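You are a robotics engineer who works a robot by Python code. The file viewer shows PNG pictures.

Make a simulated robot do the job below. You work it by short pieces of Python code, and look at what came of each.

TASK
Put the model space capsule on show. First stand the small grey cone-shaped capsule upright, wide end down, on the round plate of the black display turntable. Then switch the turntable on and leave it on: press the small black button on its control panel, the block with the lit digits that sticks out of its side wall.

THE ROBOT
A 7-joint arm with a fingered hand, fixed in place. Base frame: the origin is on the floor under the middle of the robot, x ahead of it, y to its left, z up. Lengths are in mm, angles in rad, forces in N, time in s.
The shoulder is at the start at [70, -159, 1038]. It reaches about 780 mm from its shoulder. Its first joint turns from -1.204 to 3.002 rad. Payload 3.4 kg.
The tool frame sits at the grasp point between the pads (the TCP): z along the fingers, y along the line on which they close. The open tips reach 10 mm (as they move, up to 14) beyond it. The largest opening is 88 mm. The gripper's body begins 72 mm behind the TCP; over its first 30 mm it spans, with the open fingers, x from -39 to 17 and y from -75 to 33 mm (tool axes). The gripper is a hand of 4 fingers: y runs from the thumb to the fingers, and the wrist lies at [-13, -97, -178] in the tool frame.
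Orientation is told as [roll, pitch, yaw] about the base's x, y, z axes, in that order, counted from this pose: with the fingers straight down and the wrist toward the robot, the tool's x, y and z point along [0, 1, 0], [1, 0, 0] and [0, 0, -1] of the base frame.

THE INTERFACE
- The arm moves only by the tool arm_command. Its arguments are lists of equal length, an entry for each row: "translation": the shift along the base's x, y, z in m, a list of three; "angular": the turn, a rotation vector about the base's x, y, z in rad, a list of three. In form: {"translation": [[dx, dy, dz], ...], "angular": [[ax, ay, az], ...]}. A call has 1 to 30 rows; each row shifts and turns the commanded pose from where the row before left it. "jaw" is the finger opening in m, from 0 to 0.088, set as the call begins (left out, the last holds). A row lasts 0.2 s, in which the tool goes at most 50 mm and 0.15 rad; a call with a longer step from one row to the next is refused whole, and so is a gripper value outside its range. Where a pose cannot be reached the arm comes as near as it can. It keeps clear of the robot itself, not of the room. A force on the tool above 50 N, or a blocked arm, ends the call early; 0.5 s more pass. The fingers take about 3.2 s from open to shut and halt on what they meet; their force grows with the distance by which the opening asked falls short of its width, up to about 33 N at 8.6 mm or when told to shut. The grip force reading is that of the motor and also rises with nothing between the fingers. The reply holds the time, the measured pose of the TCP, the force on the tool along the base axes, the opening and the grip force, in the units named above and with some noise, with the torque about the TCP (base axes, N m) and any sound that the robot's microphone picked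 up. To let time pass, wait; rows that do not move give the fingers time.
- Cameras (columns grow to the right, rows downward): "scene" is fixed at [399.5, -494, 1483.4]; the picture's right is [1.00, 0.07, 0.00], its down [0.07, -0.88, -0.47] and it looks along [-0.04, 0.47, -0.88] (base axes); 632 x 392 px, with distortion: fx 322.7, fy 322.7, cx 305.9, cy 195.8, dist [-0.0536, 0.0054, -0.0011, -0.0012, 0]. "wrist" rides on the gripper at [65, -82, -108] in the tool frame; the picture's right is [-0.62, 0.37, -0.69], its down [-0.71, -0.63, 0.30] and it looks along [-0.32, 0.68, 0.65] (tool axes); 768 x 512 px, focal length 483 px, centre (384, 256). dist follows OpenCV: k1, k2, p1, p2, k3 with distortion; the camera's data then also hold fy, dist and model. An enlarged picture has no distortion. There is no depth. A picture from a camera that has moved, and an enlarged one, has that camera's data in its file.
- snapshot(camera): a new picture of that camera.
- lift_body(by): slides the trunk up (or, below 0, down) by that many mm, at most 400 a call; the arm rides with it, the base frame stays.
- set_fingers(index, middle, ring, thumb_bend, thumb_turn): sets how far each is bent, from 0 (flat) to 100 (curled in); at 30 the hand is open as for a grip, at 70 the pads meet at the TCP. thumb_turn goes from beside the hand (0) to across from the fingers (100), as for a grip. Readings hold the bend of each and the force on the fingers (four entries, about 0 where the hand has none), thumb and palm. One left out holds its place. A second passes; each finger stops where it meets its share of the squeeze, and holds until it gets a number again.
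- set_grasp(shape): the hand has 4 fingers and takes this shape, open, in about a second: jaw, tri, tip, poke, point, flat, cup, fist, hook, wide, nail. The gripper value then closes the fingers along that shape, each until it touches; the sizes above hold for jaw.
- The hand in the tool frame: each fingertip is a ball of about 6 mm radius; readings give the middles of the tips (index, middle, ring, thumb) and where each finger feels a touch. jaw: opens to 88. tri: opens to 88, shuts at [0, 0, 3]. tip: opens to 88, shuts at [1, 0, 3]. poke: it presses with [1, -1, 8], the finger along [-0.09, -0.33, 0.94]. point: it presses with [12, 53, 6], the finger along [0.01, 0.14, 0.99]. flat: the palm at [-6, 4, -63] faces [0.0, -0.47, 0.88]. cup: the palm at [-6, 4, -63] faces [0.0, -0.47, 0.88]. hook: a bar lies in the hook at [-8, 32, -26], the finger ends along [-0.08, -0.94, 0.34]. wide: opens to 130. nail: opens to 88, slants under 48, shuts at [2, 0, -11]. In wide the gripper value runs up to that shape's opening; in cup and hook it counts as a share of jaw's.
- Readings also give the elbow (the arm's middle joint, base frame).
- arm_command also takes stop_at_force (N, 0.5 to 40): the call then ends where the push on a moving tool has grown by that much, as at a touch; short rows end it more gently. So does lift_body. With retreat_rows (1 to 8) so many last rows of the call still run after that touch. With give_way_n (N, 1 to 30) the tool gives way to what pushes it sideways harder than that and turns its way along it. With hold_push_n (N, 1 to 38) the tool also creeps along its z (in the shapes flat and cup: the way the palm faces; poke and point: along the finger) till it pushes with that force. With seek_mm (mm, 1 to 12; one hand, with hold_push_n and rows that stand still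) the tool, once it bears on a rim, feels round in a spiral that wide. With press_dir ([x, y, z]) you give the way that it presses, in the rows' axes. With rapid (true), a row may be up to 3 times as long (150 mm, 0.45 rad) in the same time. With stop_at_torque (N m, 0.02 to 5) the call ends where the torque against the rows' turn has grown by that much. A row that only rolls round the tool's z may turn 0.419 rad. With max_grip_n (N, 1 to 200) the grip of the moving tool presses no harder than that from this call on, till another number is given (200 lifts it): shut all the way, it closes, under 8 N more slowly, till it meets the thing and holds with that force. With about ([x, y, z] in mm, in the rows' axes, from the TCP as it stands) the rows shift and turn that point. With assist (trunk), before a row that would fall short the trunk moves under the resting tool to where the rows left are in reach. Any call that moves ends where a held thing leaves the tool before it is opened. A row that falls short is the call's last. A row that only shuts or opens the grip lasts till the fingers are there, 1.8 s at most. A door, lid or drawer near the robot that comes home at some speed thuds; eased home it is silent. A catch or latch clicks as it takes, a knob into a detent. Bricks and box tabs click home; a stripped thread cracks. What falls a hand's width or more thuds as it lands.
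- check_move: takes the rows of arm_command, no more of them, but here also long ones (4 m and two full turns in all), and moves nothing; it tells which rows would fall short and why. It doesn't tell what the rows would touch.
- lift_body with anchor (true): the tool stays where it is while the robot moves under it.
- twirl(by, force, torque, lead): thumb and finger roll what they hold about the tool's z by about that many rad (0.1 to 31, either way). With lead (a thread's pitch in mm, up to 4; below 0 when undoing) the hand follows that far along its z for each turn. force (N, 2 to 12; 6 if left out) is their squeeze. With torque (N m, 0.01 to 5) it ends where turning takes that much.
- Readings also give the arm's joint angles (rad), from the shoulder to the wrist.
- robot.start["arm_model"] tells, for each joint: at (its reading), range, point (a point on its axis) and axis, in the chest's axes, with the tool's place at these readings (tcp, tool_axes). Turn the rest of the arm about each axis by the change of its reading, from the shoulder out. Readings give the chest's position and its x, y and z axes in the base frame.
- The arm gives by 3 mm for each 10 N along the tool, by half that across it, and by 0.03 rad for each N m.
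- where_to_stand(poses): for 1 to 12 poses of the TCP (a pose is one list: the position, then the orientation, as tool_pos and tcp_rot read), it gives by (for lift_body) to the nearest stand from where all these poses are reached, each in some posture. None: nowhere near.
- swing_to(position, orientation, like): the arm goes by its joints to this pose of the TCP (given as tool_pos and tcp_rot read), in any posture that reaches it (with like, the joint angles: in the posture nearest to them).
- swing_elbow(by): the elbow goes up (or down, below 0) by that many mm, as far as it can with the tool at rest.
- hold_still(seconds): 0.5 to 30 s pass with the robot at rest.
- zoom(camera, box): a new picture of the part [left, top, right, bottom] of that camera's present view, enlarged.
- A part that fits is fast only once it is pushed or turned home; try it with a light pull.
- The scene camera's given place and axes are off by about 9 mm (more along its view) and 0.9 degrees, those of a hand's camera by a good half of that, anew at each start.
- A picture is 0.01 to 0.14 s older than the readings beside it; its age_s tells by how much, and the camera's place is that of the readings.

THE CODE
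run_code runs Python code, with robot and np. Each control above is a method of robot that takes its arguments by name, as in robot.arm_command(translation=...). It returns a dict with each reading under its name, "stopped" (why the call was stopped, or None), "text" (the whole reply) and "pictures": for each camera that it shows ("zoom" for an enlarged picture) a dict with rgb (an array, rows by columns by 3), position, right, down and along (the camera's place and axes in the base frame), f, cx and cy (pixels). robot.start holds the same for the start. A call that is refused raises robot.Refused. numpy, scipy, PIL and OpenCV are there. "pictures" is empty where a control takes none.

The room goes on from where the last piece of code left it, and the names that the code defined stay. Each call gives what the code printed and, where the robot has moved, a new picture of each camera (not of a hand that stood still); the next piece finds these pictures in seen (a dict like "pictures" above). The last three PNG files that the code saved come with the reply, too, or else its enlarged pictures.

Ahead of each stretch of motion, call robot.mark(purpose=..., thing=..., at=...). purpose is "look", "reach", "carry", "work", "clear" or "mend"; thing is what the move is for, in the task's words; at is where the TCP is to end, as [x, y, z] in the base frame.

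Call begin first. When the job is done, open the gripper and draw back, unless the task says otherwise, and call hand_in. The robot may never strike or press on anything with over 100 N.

Request:
begin()

```text
The code runs in /workdir/runs/start0.
t: 0.0
tool_pos: [546.9, 43.8, 1051.7]
tcp_rot: [0.002, 0.002, 0.0]
force: [0.2, -0.6, -0.8]
ft_torque: [0.01, -0.03, -0.02]
finger_gap: 87.7
finger_force: 0.0
shape: jaw
bend: [30.0, 30.0, 30.0, 30.0, 97.0]
finger forces: [0.0, 0.0, 0.0, 0.1, 0.0, 0.0]
fingertips: [[4.5, 48.7, 2.5], [-9.2, 50.0, 2.2], [-23.6, 49.6, 0.1], [0.3, -50.4, 1.4]]
joint angles: [2.485, 0.182, 0.951, 1.449, 1.95, 1.063, -2.058]
elbow: [254.3, -185.3, 1248.5]
trunk travel left (down, up): [-661.0, 179.0]
chest position: [0.7, -0.7, 1038.3]
chest axes: [[1.0, 0.0, -0.0007], [0.0, 1.0, 0.0006], [0.0007, -0.0006, 1.0]]
at 0 s; pictures: scene, wrist
```

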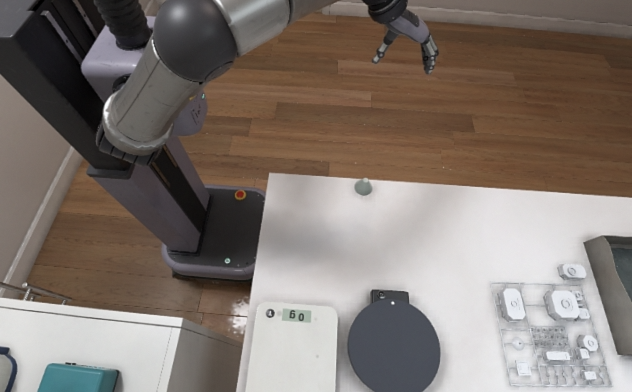

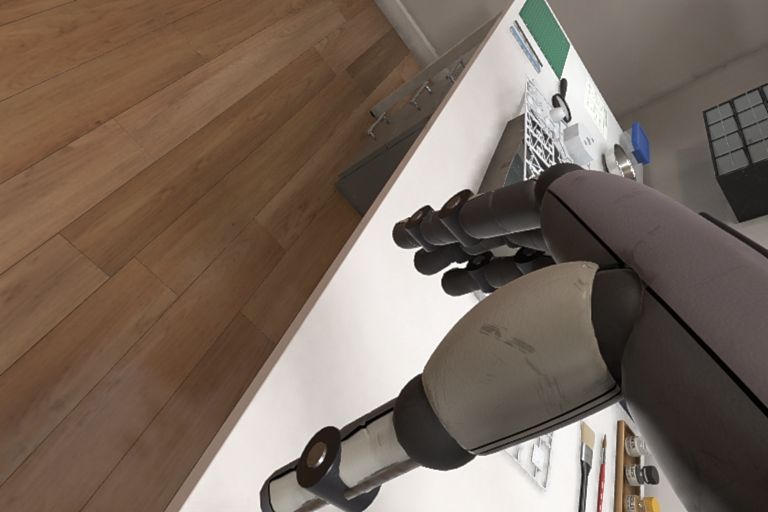

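```python
print(robot.start.keys())
print(robot.start['arm_model'])
for k,v in robot.start['pictures'].items():
    print(k,{a:b for a,b in v.items() if a!='rgb'})
from PIL import Image
z1=robot.zoom(camera='scene',box=[333,165,393,205])
z2=robot.zoom(camera='scene',box=[330,275,460,392])
z3=robot.zoom(camera='scene',box=[360,280,420,320])
for z in (z1,z2,z3):
    p=z['pictures']['zoom']; print(p['rgb'].shape,{a:b for a,b in p.items() if a!='rgb'})
```

```text
dict_keys(['stopped', 'text', 't', 'tool_pos', 'tcp_rot', 'force', 'ft_torque', 'finger_gap', 'finger_force', 'shape', 'bend', 'finger forces', 'fingertips', 'joint angles', 'elbow', 'trunk travel left (down, up)', 'chest position', 'chest axes', 'pictures', 'arm_model'])
{'at': [2.48448, 0.18134, 0.95138, 1.44775, 1.94883, 1.06325, -2.05844], 'range': [[-1.15192, 2.96706], [-0.40143, 2.56563], [-2.56563, 2.56563], [0.03491, 2.51327], [-2.86234, 2.86234], [-2.00713, 2.00713], [-3.00197, 3.00197]], 'point': [[69.3, -91.5, 0.4], [69.3, -158.2, 0.4], [119.7, -173.3, 65.8], [252.9, -185.6, 211.6], [325.9, -121.2, 221.3], [448.9, 32.3, 193.3], [482.1, 32.4, 149.4]], 'axis': [[0.0, -1.0, 0.0006], [0.7922, -0.0004, -0.6102], [0.6002, -0.1798, 0.7793], [-0.5811, 0.5714, 0.5794], [0.619, 0.7726, -0.141], [-0.7055, 0.4681, -0.5321], [0.6024, 0.0007, -0.7982]], 'slides': [False, False, False, False, False, False, False], 'tcp': [545.9, 45.0, 15.6], 'tool_axes': [[-0.0007, 1.0, 0.0003], [1.0, 0.0007, 0.0008], [0.0008, 0.0003, -1.0]]}
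scene {'position': array([ 399.5, -494. , 1483.4]), 'right': array([0.9972, 0.0747, 0.    ]), 'down': array([ 0.0659, -0.879 , -0.4722]), 'along': array([-0.0353,  0.4709, -0.8815]), 'f': 322.7, 'cx': 305.9, 'cy': 195.8, 'fy': 322.7, 'dist': array([-0.0536,  0.0054, -0.0011, -0.0012,  0.    ]), 'model': 'radial', 'age_s': 0.026}
wrist {'position': array([ 465.7,  109. , 1162.7]), 'right': array([ 0.3682, -0.6206,  0.6923]), 'down': array([-0.6299, -0.7142, -0.3052]), 'along': array([ 0.6839, -0.3238, -0.6539]), 'f': 482.6, 'cx': 384.0, 'cy': 256.0, 'age_s': 0.033}
(389, 632, 3) {'position': array([ 399.5, -494. , 1483.4]), 'right': array([0.9972, 0.0747, 0.    ]), 'down': array([ 0.0659, -0.879 , -0.4722]), 'along': array([-0.0353,  0.4709, -0.8815]), 'f': 3128.4, 'cx': -239.8, 'cy': 299.4, 'age_s': 0.026}
(389, 632, 3) {'position': array([ 399.5, -494. , 1483.4]), 'right': array([0.9972, 0.0747, 0.    ]), 'down': array([ 0.0659, -0.879 , -0.4722]), 'along': array([-0.0353,  0.4709, -0.8815]), 'f': 1013.3, 'cx': 26.7, 'cy': -249.8, 'age_s': 0.026}
(389, 632, 3) {'position': array([ 399.5, -494. , 1483.4]), 'right': array([0.9972, 0.0747, 0.    ]), 'down': array([ 0.0659, -0.879 , -0.4722]), 'along': array([-0.0353,  0.4709, -0.8815]), 'f': 3020.0, 'cx': -482.3, 'cy': -793.3, 'age_s': 0.026}
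at 0 s; pictures: 002_zoom.png, 003_zoom.png, 004_zoom.png
```

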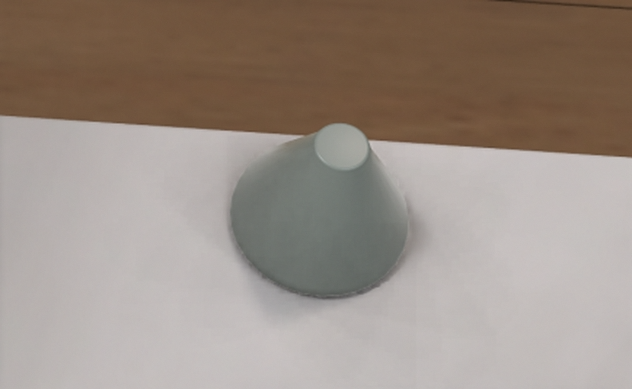

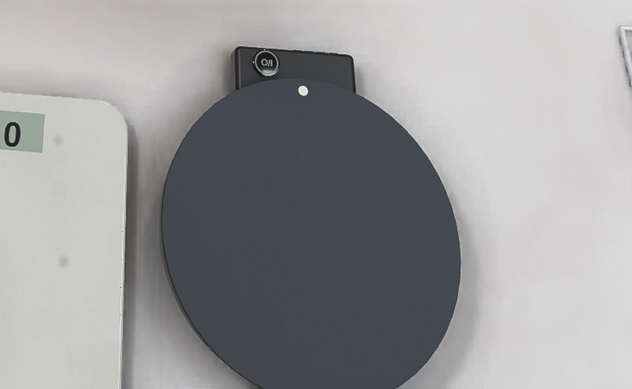

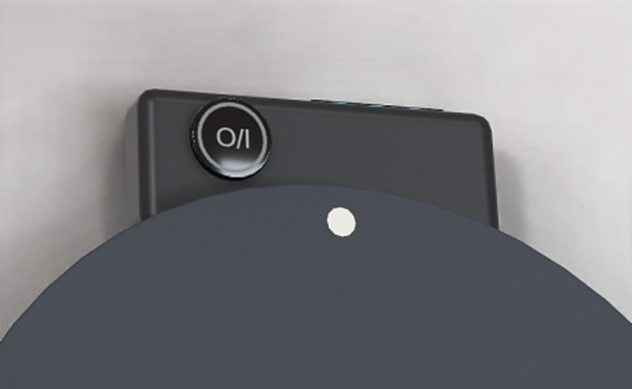

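```python
import cv2
S0=robot.start['pictures']['scene']; W0=robot.start['pictures']['wrist']
Z1=z1['pictures']['zoom'];Z2=z2['pictures']['zoom'];Z3=z3['pictures']['zoom']
def ray(p,u,v):
    if 'dist' in p and p.get('dist') is not None:
        K=np.array([[p['f'],0,p['cx']],[0,p.get('fy',p['f']),p['cy']],[0,0,1]])
        x,y=cv2.undistortPoints(np.array([[[u,v]]],float),K,np.array(p['dist'])).ravel()
    else:
        x=(u-p['cx'])/p['f'];y=(v-p['cy'])/p['f']
    d=x*np.array(p['right'])+y*np.array(p['down'])+np.array(p['along'])
    return np.array(p['position'],float),d/np.linalg.norm(d)
def onz(p,u,v,z):
    o,d=ray(p,u,v);return o+d*(z-o[2])/d[2]
def proj(p,X):
    X=np.array(X,float)-p['position'];z=X@p['along'];x=X@p['right']/z;y=X@p['down']/z
    if 'dist' in p:
        k1,k2,p1,p2,k3=p['dist'];r=x*x+y*y;s=1+k1*r+k2*r*r
        x,y=x*s+2*p1*x*y+p2*(r+2*x*x),y*s+p1*(r+2*y*y)+2*p2*x*y
    return np.stack([p['cx']+p['f']*x,p['cy']+p['f']*y],-1)
def tri(*rays):
    A=np.zeros((3,3));b=np.zeros(3)
    for o,d in rays:
        M=np.eye(3)-np.outer(d,d);A+=M;b+=M@o
    X=np.linalg.solve(A,b)
    return X,[np.linalg.norm(np.cross(X-o,d)) for o,d in rays]
Image.fromarray(S0['rgb']).resize((1580,980),Image.LANCZOS).save('s.png')
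Image.fromarray(W0['rgb']).resize((1536,1024),Image.LANCZOS).save('w.png')
z4=robot.zoom(camera='scene',box=[460,200,632,392]);Z4=z4['pictures']['zoom']
Image.fromarray(Z4['rgb']).save('z4.png')
```

```text
at 0 s; pictures: s.png, w.png, z4.png
```

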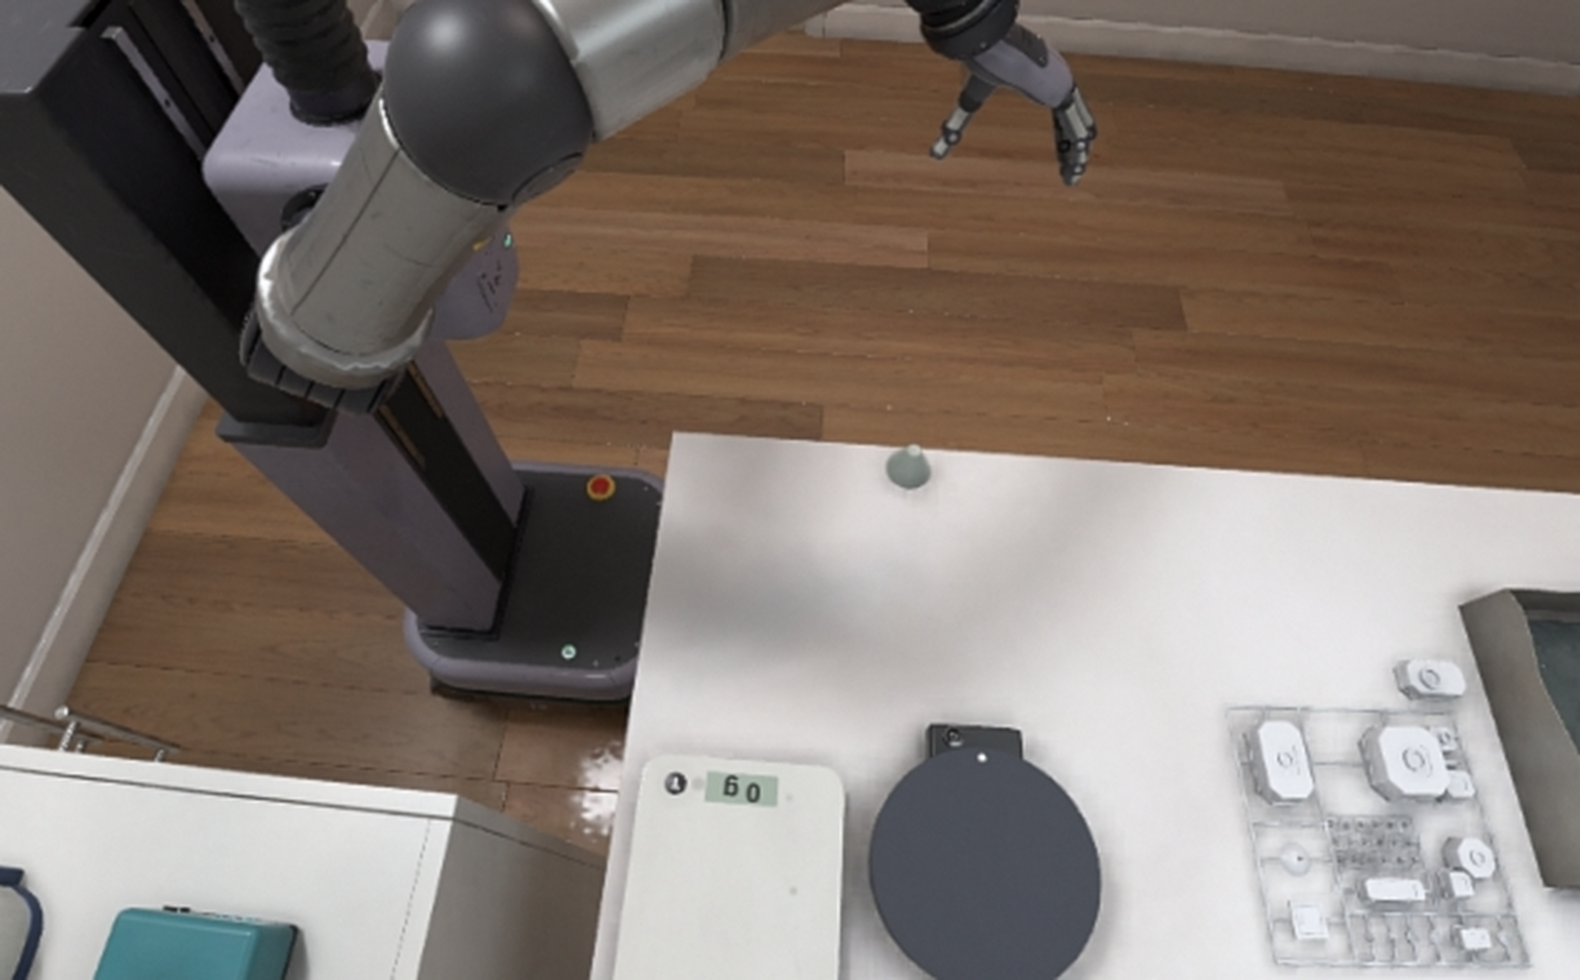

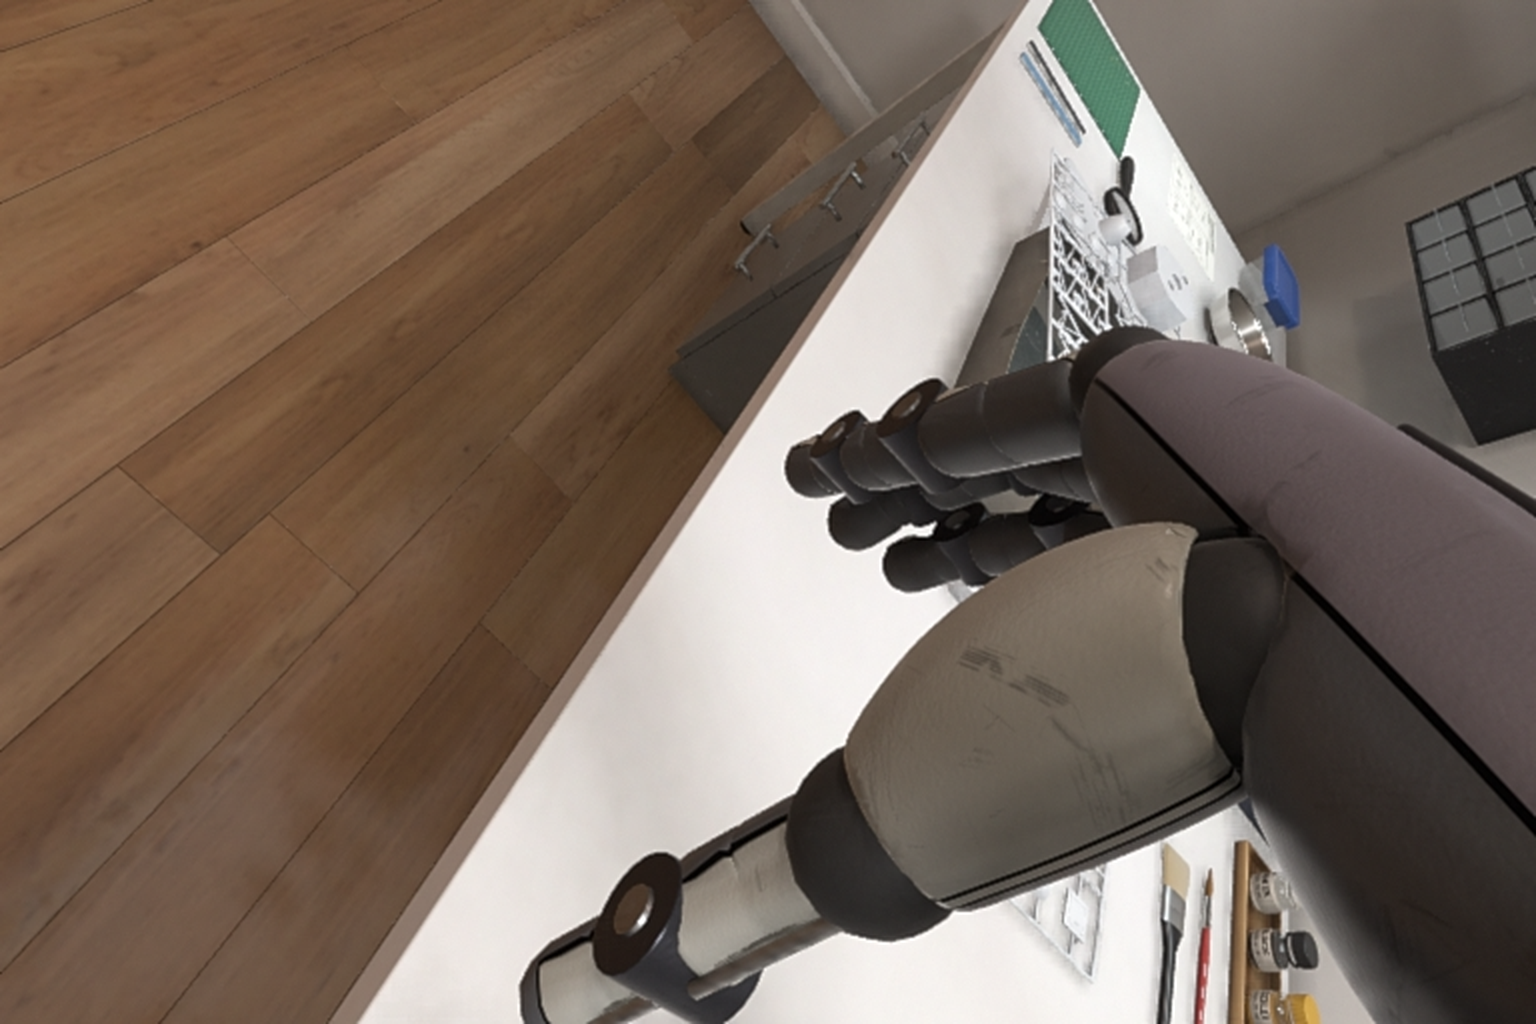

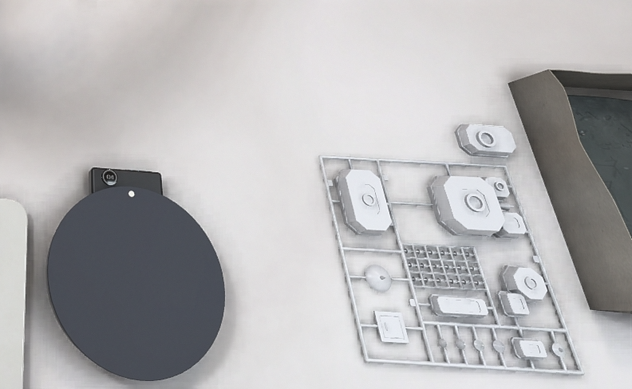

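```python
print(tri(ray(W0,545,490),ray(Z4,364,360)))
for z in (760,780,800,820,840,860):
    print(z,[onz(W0,*p,z).round() for p in [(180,512),(515,0)]],[onz(S0,*p,z).round() for p in [(269,172.6),(631,197)]])
# fingertip check
from scipy.spatial.transform import Rotation as Rot
R0=np.array([[0,1,0],[1,0,0],[0,0,-1]],float).T
def Rtool(rpy): return Rot.from_euler('xyz',rpy).as_matrix()@R0
st=robot.start
for t in st['fingertips']:
    X=np.array(st['tool_pos'])+Rtool(st['tcp_rot'])@t
    print(X.round(),proj(S0,X)*2.5,proj(W0,X)*2)
z5=robot.zoom(camera='scene',box=[360,20,450,80]);Z5=z5['pictures']['zoom']
for t in st['fingertips']:
    X=np.array(st['tool_pos'])+Rtool(st['tcp_rot'])@t
    print(proj(Z5,X))
```

```text
(array([ 812.54647445, -504.57541155,  761.85128801]), [np.float64(3.9998491669842102), np.float64(3.999849166984405)])
760 [array([536., -51., 760.]), array([1946.,  -41.,  760.])] [array([268., -45., 760.]), array([1244.,  -47.,  760.])]
780 [array([533., -43., 780.]), array([1873.,  -34.,  780.])] [array([272., -58., 780.]), array([1220.,  -59.,  780.])]
800 [array([529., -35., 800.]), array([1799.,  -26.,  800.])] [array([275., -70., 800.]), array([1197.,  -72.,  800.])]
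820 [array([526., -27., 820.]), array([1726.,  -19.,  820.])] [array([279., -83., 820.]), array([1174.,  -84.,  820.])]
840 [array([522., -19., 840.]), array([1652.,  -11.,  840.])] [array([283., -95., 840.]), array([1150.,  -96.,  840.])]
860 [array([519., -11., 860.]), array([1579.,   -4.,  860.])] [array([ 286., -107.,  860.]), array([1127., -109.,  860.])]
[ 596.   48. 1049.] [1061.30382489  163.90874355] [804.21482501 491.90390381]
[ 597.   35. 1049.] [1064.97923456  175.53923102] [850.31505515 538.0831568 ]
[ 596.   20. 1051.] [1067.40082453  186.0823568 ] [900.70420845 587.73201252]
[ 496.   44. 1050.] [937.47337215 158.21881331] [ 549.6581465  1023.59469161]
[433.66201362 294.47167341]
[442.48490944 323.67209981]
[448.19390318 350.1425486 ]
[123.48850328 284.19530237]
at 0 s; pictures: 006_zoom.png
```

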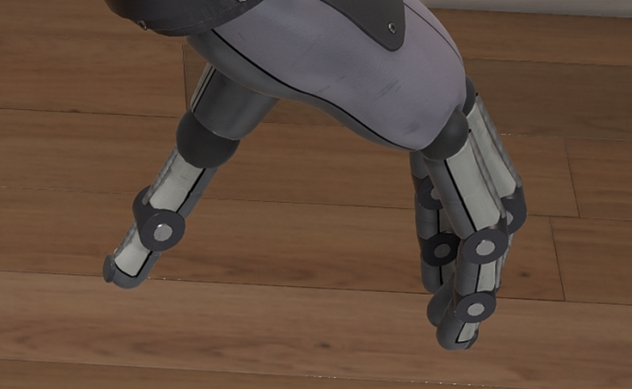

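```python
zt=760
Image.fromarray(Z1['rgb'][90:330,190:450]).resize((1040,960),Image.BICUBIC).save('c.png')
def circ(P):
    P=np.array(P);A=np.c_[2*P[:,:2],np.ones(len(P))];s=np.linalg.lstsq(A,(P[:,:2]**2).sum(1),rcond=None)[0]
    r=np.sqrt(s[2]+s[0]**2+s[1]**2);return s[:2].round(1),round(r,1),(np.linalg.norm(P[:,:2]-s[:2],axis=1)-r).round(1)
base=[(231,212),(237,243),(260,272),(290,288),(325,293),(360,287),(390,267),(405,243),(408,218),(238,182)]
print(circ([onz(Z1,*p,zt+2) for p in base]))
top=[(315,146),(368,147),(341,123),(342,170)]
for h in (30,35,40,45): print(h,circ([onz(Z1,*p,zt+h) for p in top]))
pl=[(48,270),(125,186),(225,297),(150,380),(200,225),(70,335),(75,207),(208,350)]
for h in (30,40,50,60): print(h,circ([onz(Z4,*p,zt+h) for p in pl]),onz(Z3,232,137,zt+h).round(1),[onz(Z3,*p,zt+h).round(1) for p in [(141,89),(490,113)]])
```

```text
(array([516.5, -72.6]), np.float64(23.4), array([-0.2,  0.3,  0.4,  0.1, -0.3, -0.3, -0.2,  0.1,  0.3, -0.2]))
30 (array([518.1, -67.7]), np.float64(7.0), array([-0.1, -0.1,  0.1,  0.1]))
35 (array([517.2, -70.8]), np.float64(6.9), array([-0.1, -0.1,  0.1,  0.1]))
40 (array([516.3, -73.8]), np.float64(6.9), array([-0.1, -0.1,  0.1,  0.1]))
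45 (array([515.5, -76.9]), np.float64(6.8), array([-0.1, -0.1,  0.1,  0.1]))
30 (array([ 572.5, -446.6]), np.float64(91.0), array([ 0.9,  0.3, -0.1,  0.1,  0.1, -0.5, -0.8, -0.1])) [ 548.6 -346.9  790. ] [array([ 528.6, -337.9,  790. ]), array([ 606.5, -337.3,  790. ])]
40 (array([ 570. , -447.2]), np.float64(89.7), array([ 0.8,  0.3, -0.1,  0.1,  0.1, -0.4, -0.8, -0.1])) [ 546.5 -349.1  800. ] [array([ 526.7, -340.1,  800. ]), array([ 603.6, -339.6,  800. ])]
50 (array([ 567.5, -447.9]), np.float64(88.4), array([ 0.8,  0.3, -0.1,  0.1,  0.1, -0.4, -0.8, -0.1])) [ 544.3 -351.2  810. ] [array([ 524.8, -342.4,  810. ]), array([ 600.6, -341.9,  810. ])]
60 (array([ 565. , -448.6]), np.float64(87.0), array([ 0.8,  0.3, -0.1,  0.1,  0.1, -0.4, -0.8, -0.1])) [ 542.2 -353.3  820. ] [array([ 523. , -344.6,  820. ]), array([ 597.6, -344.1,  820. ])]
at 0 s; pictures: c.png
```

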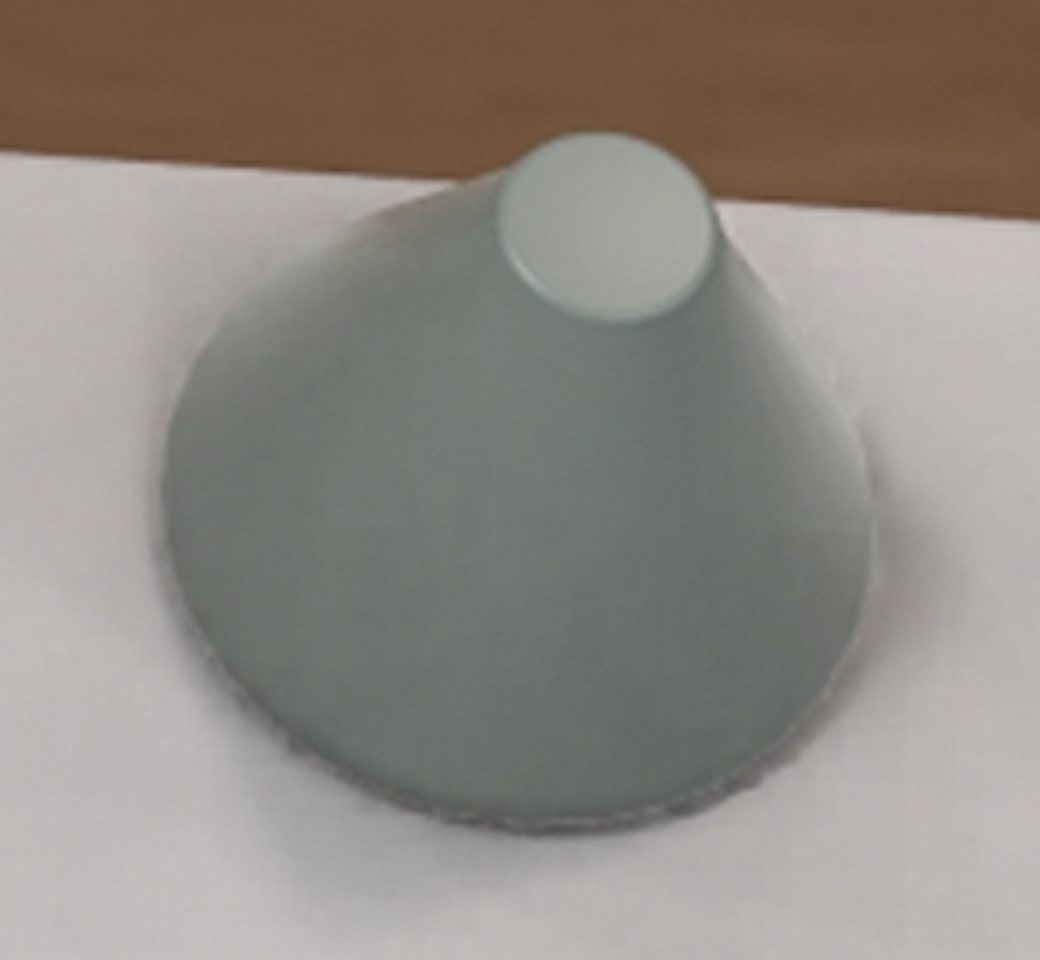

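```python
cur=dict(robot.start)
def show(r):
    global cur
    if 'tool_pos' in r: cur=r
    print(r['text'])
p=np.array(cur['tool_pos'])
way=[[516,-71,850],[516,-71,772],[516,-80,860],[570,-447,860],[570,-447,812],[570,-447,880],[546,-349,880],[546,-349,800]]
d=np.diff(np.vstack([p,way]),axis=0)/1000
print(robot.check_move(translation=d.tolist(),angular=[[0,0,0]]*len(d))['text'])
print(robot.where_to_stand(poses=[w+[0,0,0] for w in way])['text'])
```

```text
every row is in reach
fingertips at the last pose, as now bent (base frame): [[595.0, -343.0, 800.0], [596.0, -357.0, 799.0], [596.0, -371.0, 802.0], [496.0, -348.0, 801.0]]
by: 0.0
at 0 s; pictures: scene, wrist
```

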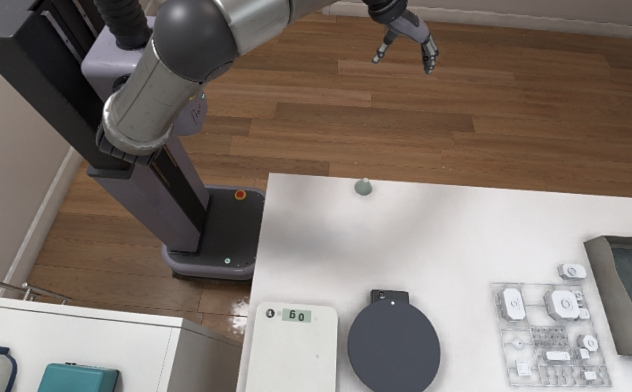

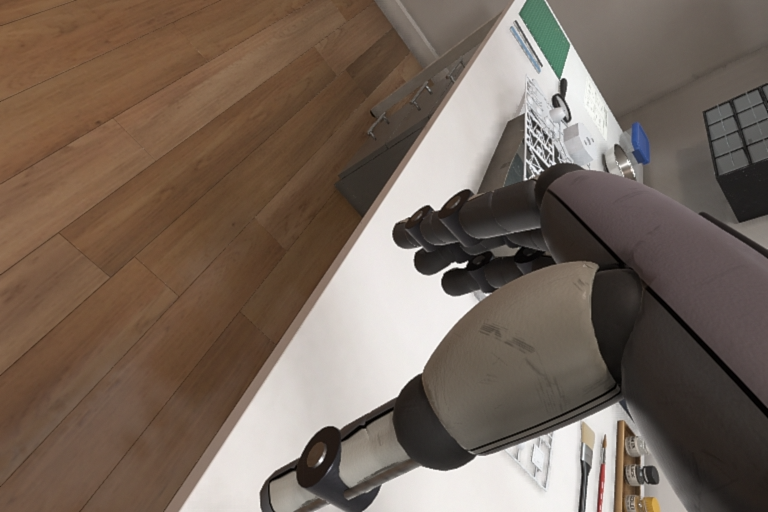

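```python
def rows(pts,rpy=None,step=35,n=None,p0=None):
    p0=np.array(cur['tool_pos'],float) if p0 is None else np.array(p0,float)
    P=np.vstack([p0,np.array(pts,float).reshape(-1,3)])
    for _ in range(3):   # round the corners
        if len(P)>2:
            Q=[P[0]]
            for i in range(1,len(P)-1):
                Q+= [P[i]+0.25*(P[i-1]-P[i]),P[i]+0.25*(P[i+1]-P[i])]
            P=np.array(Q+[P[-1]])
    s=np.r_[0,np.cumsum(np.linalg.norm(np.diff(P,axis=0),axis=1))]
    rv=np.zeros(3) if rpy is None else (Rot.from_euler('xyz',rpy)*Rot.from_euler('xyz',cur['tcp_rot']).inv()).as_rotvec()
    if n is None: n=int(max(2,np.ceil(1.4*s[-1]/step),np.ceil(1.4*np.linalg.norm(rv)/0.12)))
    t=np.linspace(0,1,n+1);u=0.3*t+0.7*(3*t**2-2*t**3)
    X=np.stack([np.interp(u*s[-1],s,P[:,k]) for k in range(3)],1)
    return dict(translation=(np.diff(X,axis=0)/1000).tolist(),angular=np.outer(np.diff(u),rv).tolist())
def tips(r=None):
    r=r or cur
    return np.array(r['tool_pos'])+np.array(r['fingertips'])@Rtool(r['tcp_rot']).T
robot.mark(purpose='reach',thing='small grey cone-shaped capsule',at=[516,-71,772])
show(robot.set_grasp(shape='tri'))
show(robot.arm_command(**rows([[516,-71,835]],rpy=[0,0,0],step=40),jaw=0.068))
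```

```text
t: 0.9
tool_pos: [546.5, 44.1, 1052.2]
tcp_rot: [0.002, 0.003, 0.0]
force: [-0.3, 0.5, -0.7]
ft_torque: [0.0, -0.02, 0.02]
finger_gap: 86.5
finger_force: 0.0
shape: tri
bend: [31.0, 30.0, 93.0, 30.0, 97.0]
finger forces: [0.0, 0.0, 0.0, 0.0, 0.1, 0.0]
fingertips: [[6.7, 48.7, 2.1], [-7.2, 50.0, 3.0], [-20.5, -6.3, -43.6], [0.3, -50.4, 1.4]]
joint angles: [2.485, 0.182, 0.953, 1.447, 1.95, 1.065, -2.058]
elbow: [254.3, -185.3, 1248.5]
trunk travel left (down, up): [-661.0, 179.0]
chest position: [0.7, -0.7, 1038.3]
chest axes: [[1.0, 0.0, -0.0007], [0.0, 1.0, 0.0006], [0.0007, -0.0006, 1.0]]
t: 3.6
tool_pos: [515.4, -71.8, 834.5]
tcp_rot: [0.003, 0.003, 0.0]
force: [-0.3, 0.9, -0.7]
ft_torque: [-0.01, 0.0, 0.0]
finger_gap: 70.0
finger_force: 0.1
shape: tri
bend: [39.0, 39.0, 95.0, 38.0, 98.0]
finger forces: [0.0, 0.1, 0.0, 0.0, 0.0, 0.1]
fingertips: [[7.3, 39.8, 4.0], [-6.4, 40.7, 2.6], [-21.4, -5.6, -47.0], [-0.5, -40.0, 3.0]]
joint angles: [2.356, 0.382, 0.527, 2.004, 1.169, 0.63, -1.388]
elbow: [272.4, -249.0, 1210.2]
joints allow a turn about the tool's z of: [5.76, -0.524]
trunk travel left (down, up): [-661.0, 179.0]
chest position: [0.7, -1.1, 1038.7]
chest axes: [[1.0, 0.0, -0.0007], [0.0, 1.0, 0.0009], [0.0007, -0.0009, 1.0]]
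at 4 s; pictures: scene, wrist
```

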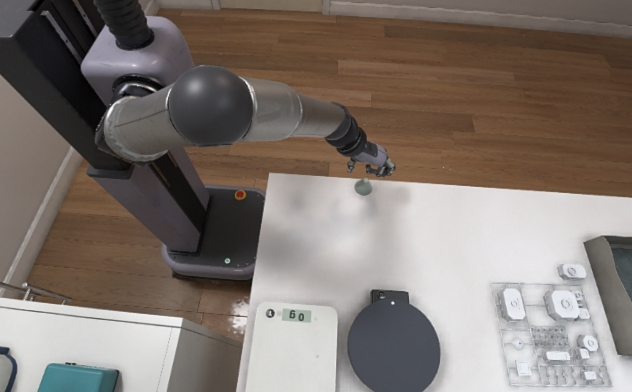

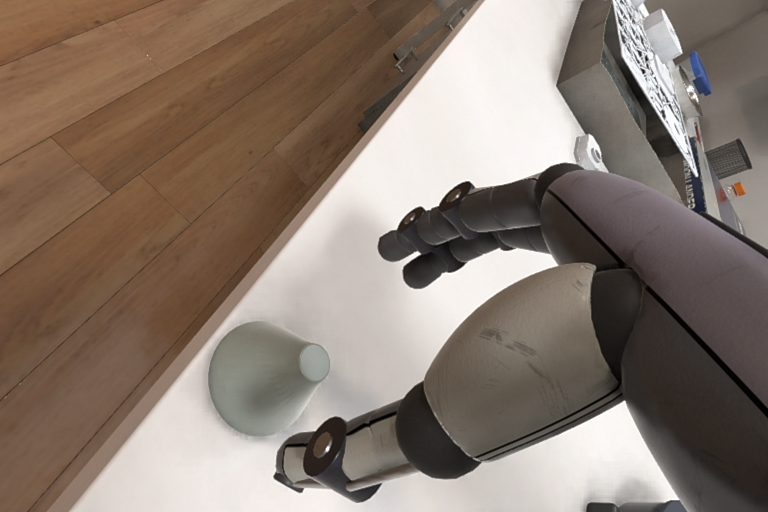

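```python
W1=seen['wrist'];S1=seen['scene'];c1=dict(cur)
Za=robot.zoom(camera='scene',box=[325,140,425,202])['pictures']['zoom']
Zb=robot.zoom(camera='wrist',box=[180,300,400,450])['pictures']['zoom']
Zc=robot.zoom(camera='wrist',box=[350,200,500,300])['pictures']['zoom']
def draw(p,name,balls=(),curves=(),sc=2):
    im=cv2.resize(np.ascontiguousarray(p['rgb']),None,fx=sc,fy=sc,interpolation=cv2.INTER_CUBIC)
    for X in balls:
        u=(proj(p,X)+0.5)*sc;rr=6*p['f']/((X-p['position'])@p['along'])*sc
        cv2.circle(im,(int(u[0]),int(u[1])),int(rr),(255,0,0),1);cv2.circle(im,(int(u[0]),int(u[1])),2,(255,0,0),-1)
    for C in curves:
        u=((proj(p,C)+0.5)*sc).astype(np.int32);cv2.polylines(im,[u],True,(0,255,0),1)
    Image.fromarray(im).save(name)
def ring(c,r): 
    a=np.linspace(0,2*np.pi,80);return np.c_[c[0]+r*np.cos(a),c[1]+r*np.sin(a),0*a+c[2]]
print(tri(ray(W1,314,362),ray(Z1,341.5,146.5)))
for p,nm in((Za,'a.png'),(Zb,'b.png'),(W1,'c.png')):
    draw(p,nm,tips(),[ring([516.5,-72.6,762],23.4),ring([516.5,-72.6,798],6.9)])
```

```text
(array([516.77753453, -74.02043417, 800.82217289]), [np.float64(0.6130036396420462), np.float64(0.6130036396418539)])
at 4 s; pictures: a.png, b.png, c.png
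```

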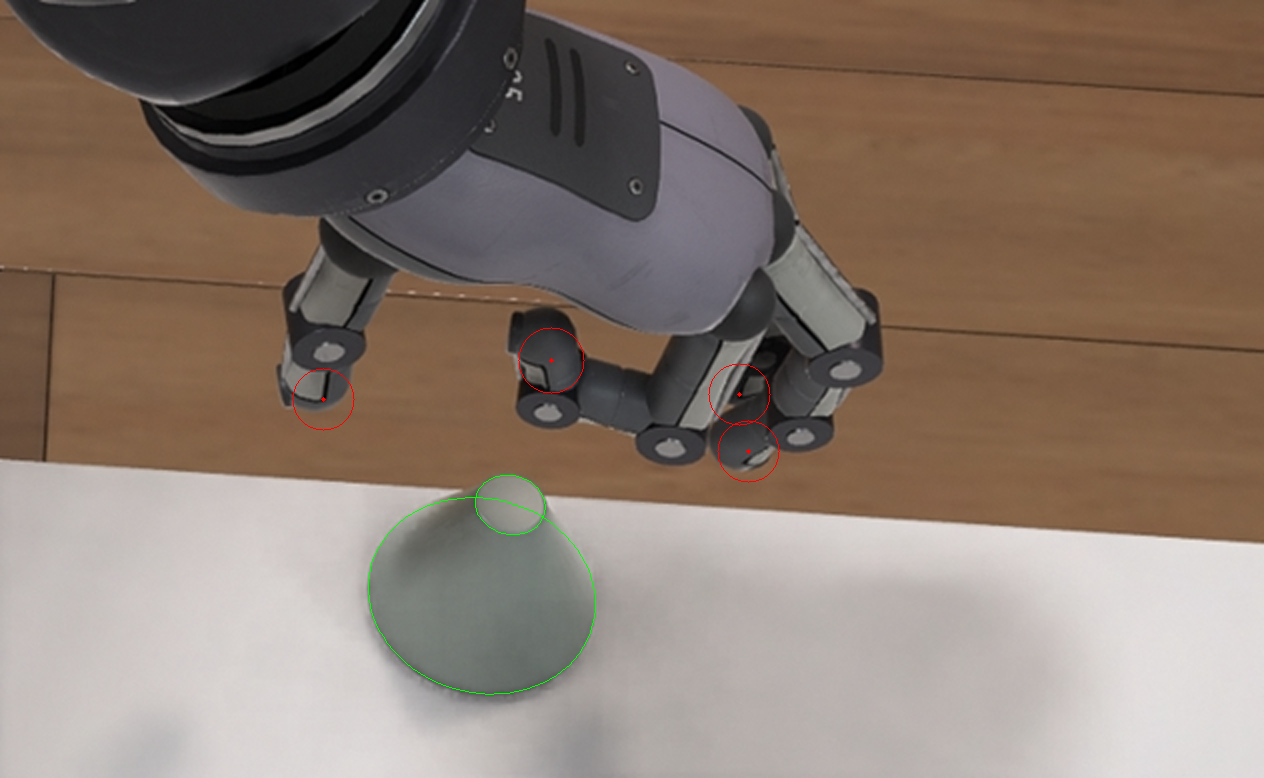

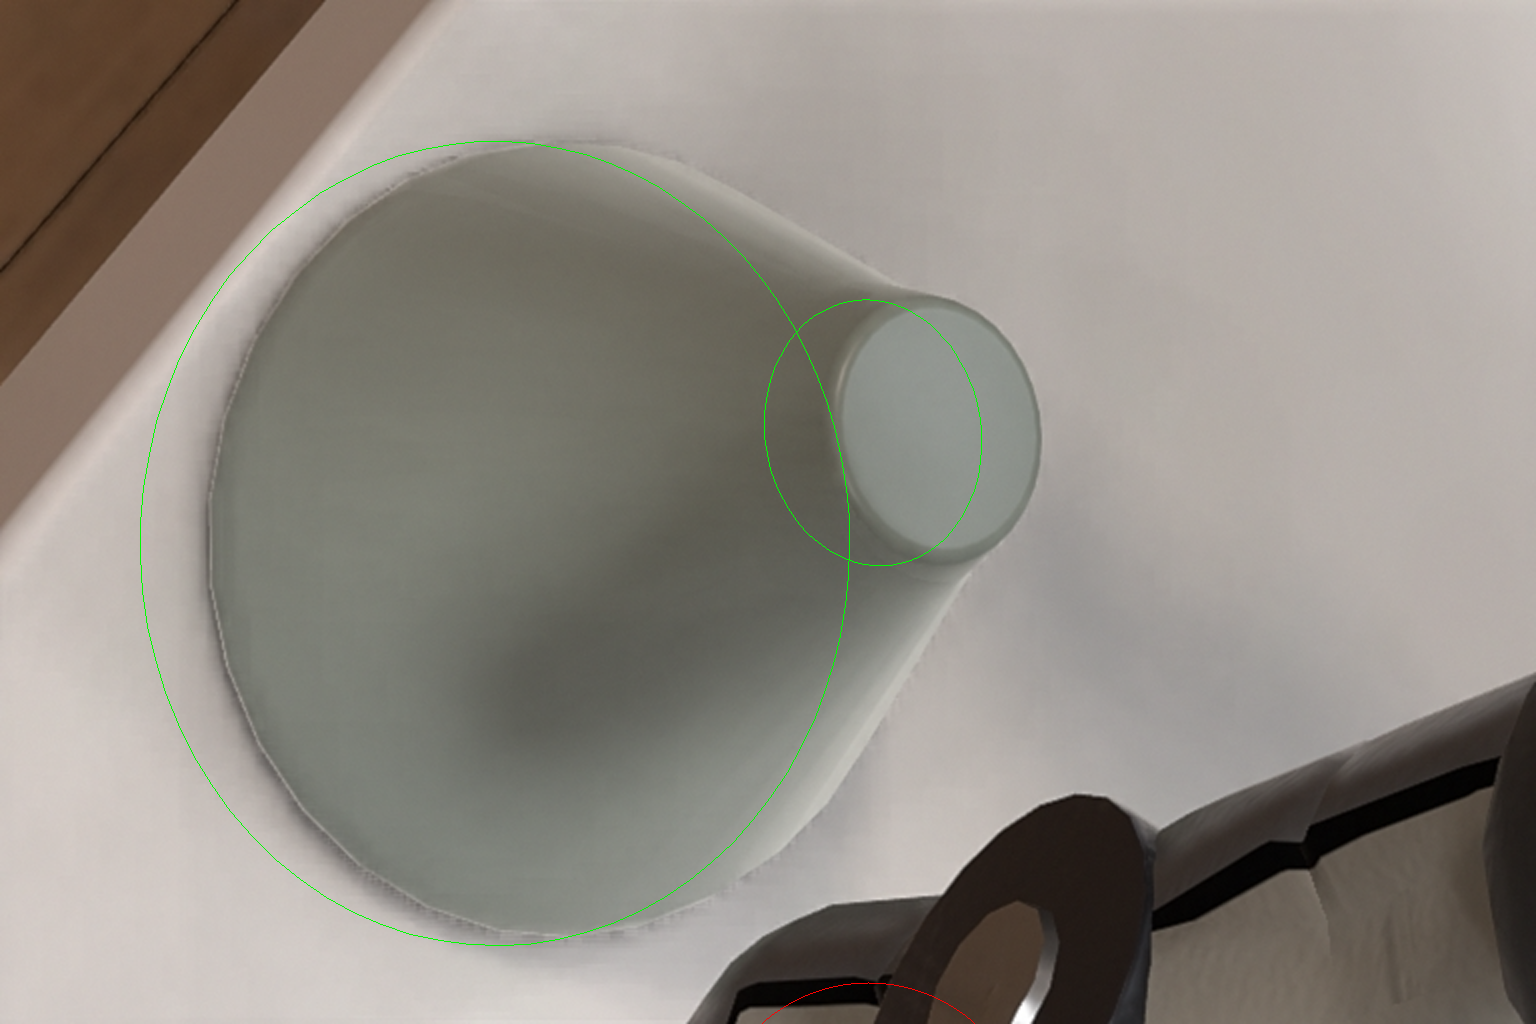

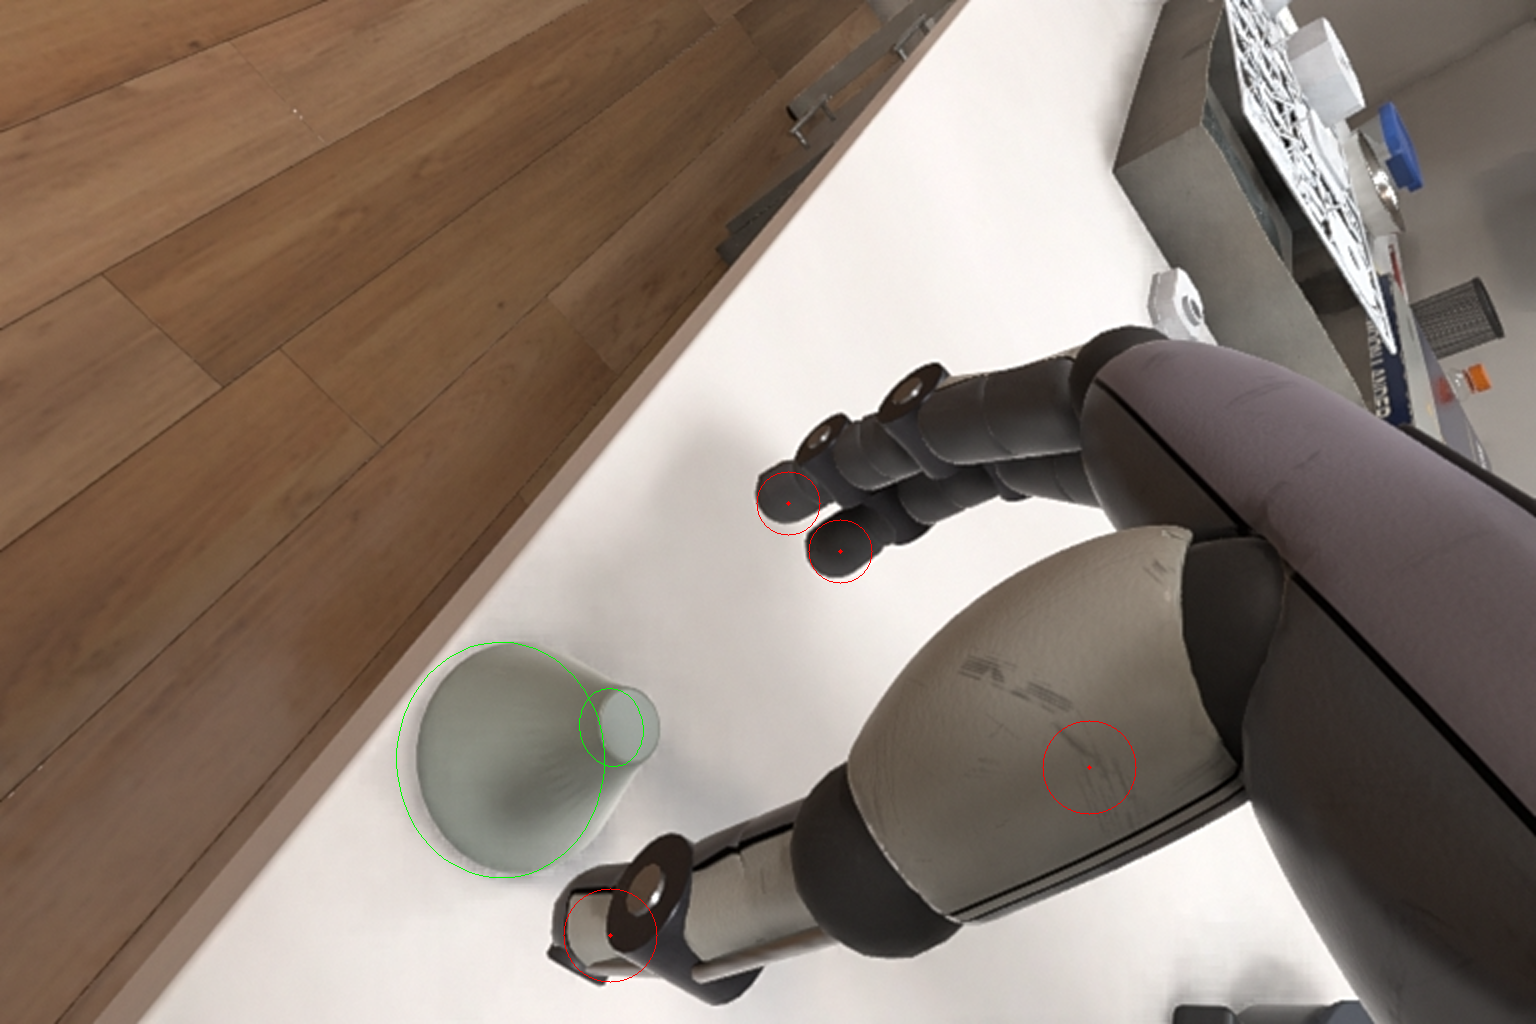

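```python
def corr(p):
    q=dict(p)
    if abs(p['position'][2]-1483.4)<1: q['position']=p['position']+0.7*p['right']+3.6*p['down']
    else: q['position']=p['position']+0.6*p['right']+1.4*p['down']
    return q
print(tri(ray(corr(Zb),937/2,431/2),ray(corr(Z1),341.5,146.5)))
bw=np.array([(210,530),(225,410),(297,275),(410,180),(540,146),(630,148),(228,665),(302,808),(430,905),(570,934),(710,897)])/2
for z in (756,758,760,762,764,766):
    print(z,circ([onz(corr(Zb),*p,z) for p in bw])[:2],circ([onz(corr(Z1),*p,z) for p in base])[:2],circ([onz(Zb,*p,z) for p in bw])[:2])
print(tri(ray(corr(W1),556.5,85.5),ray(corr(Z4),508,83)))
```

```text
(array([517.59369228, -76.91234288, 798.55014992]), [np.float64(0.37960893013238), np.float64(0.37960893013233205)])
756 (array([521.4, -79.3]), np.float64(24.2)) (array([518.2, -73.2]), np.float64(23.6)) (array([522., -78.]), np.float64(24.2))
758 (array([520.4, -78.6]), np.float64(24.0)) (array([517.8, -74.4]), np.float64(23.5)) (array([521.1, -77.2]), np.float64(24.0))
760 (array([519.5, -77.8]), np.float64(23.7)) (array([517.5, -75.6]), np.float64(23.4)) (array([520.1, -76.4]), np.float64(23.7))
762 (array([518.5, -77.1]), np.float64(23.4)) (array([517.2, -76.7]), np.float64(23.4)) (array([519.2, -75.7]), np.float64(23.4))
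764 (array([517.5, -76.3]), np.float64(23.2)) (array([516.9, -77.9]), np.float64(23.3)) (array([518.2, -74.9]), np.float64(23.2))
766 (array([516.6, -75.5]), np.float64(22.9)) (array([516.5, -79.1]), np.float64(23.2)) (array([517.2, -74.2]), np.float64(22.9))
(array([1063.82726209, -187.95111736,  758.20520663]), [np.float64(2.0729806369178427), np.float64(2.072980636917836)])
at 4 s; pictures: none, as the robot has not moved
```

```python
robot.mark(purpose='reach',thing='small grey cone-shaped capsule',at=[517.7,-76.7,773])
show(robot.arm_command(**rows([[517.7,-76.7,805],[517.7,-76.7,773]],rpy=[0,0,0],step=15)))
print(tips())
```

```text
t: 5.3
tool_pos: [517.6, -75.1, 775.0]
tcp_rot: [-0.005, -0.008, 0.0]
force: [-0.3, -0.8, -0.3]
ft_torque: [-0.03, -0.02, 0.02]
finger_gap: 70.0
finger_force: 0.1
shape: tri
bend: [39.0, 39.0, 95.0, 38.0, 98.0]
finger forces: [0.1, 0.1, 0.1, 0.1, 0.0, 0.1]
fingertips: [[7.3, 39.8, 4.0], [-6.4, 40.7, 2.6], [-21.4, -5.6, -47.0], [-0.5, -40.0, 3.0]]
joint angles: [2.175, 0.374, 0.524, 1.958, 0.916, 0.66, -1.204]
elbow: [305.2, -247.8, 1171.3]
joints allow a turn about the tool's z of: [5.76, -3.316]
trunk travel left (down, up): [-661.0, 179.0]
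chest position: [0.8, -1.1, 1038.7]
chest axes: [[1.0, 0.0, -0.0008], [0.0, 1.0, 0.0009], [0.0008, -0.0009, 1.0]]
[[557.43101766 -67.82009117 771.28207592]
 [558.31924113 -81.51291995 772.75771107]
 [511.62333192 -96.26473348 822.06010514]
 [477.62525944 -75.61499369 771.68263682]]
at 5 s; pictures: scene, wrist
```

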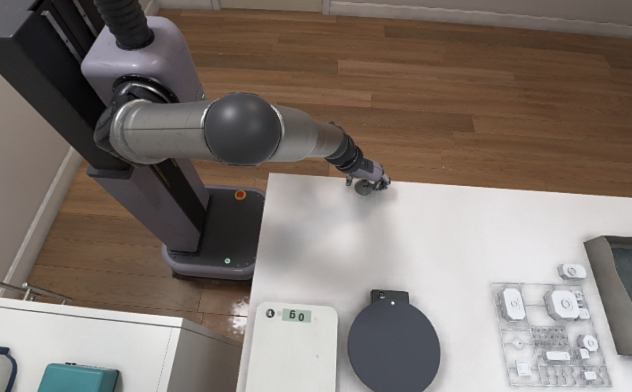

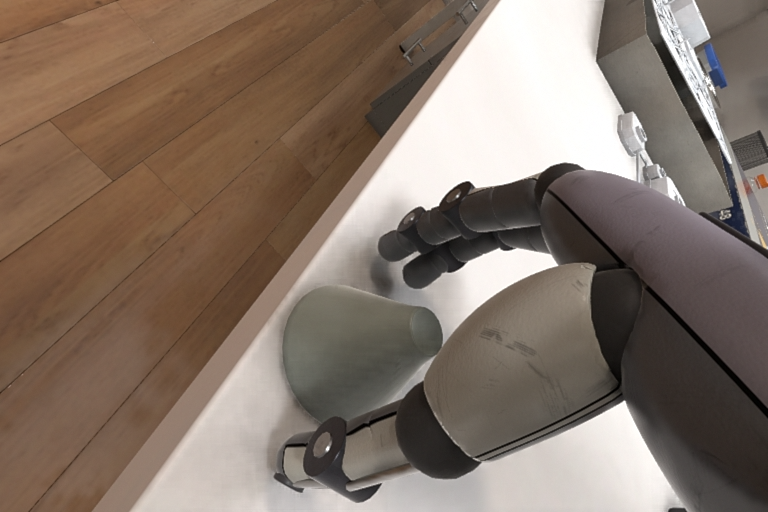

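```python
W2=seen['wrist']
Zd=robot.zoom(camera='scene',box=[335,160,400,202])['pictures']['zoom']
cv=[ring([517.7,-76.7,762],23.4),ring([517.7,-76.7,798.6],6.9)]
draw(corr(Zd),'a.png',tips(),cv);draw(corr(W2),'b.png',tips(),cv)
print(tri(ray(corr(W2),425.5,331),ray(corr(Z1),341.5,146.5)))
```

```text
(array([517.67638109, -76.42337657, 797.83647846]), [np.float64(0.3670006405748654), np.float64(0.36700064057477055)])
at 5 s; pictures: a.png, b.png
```

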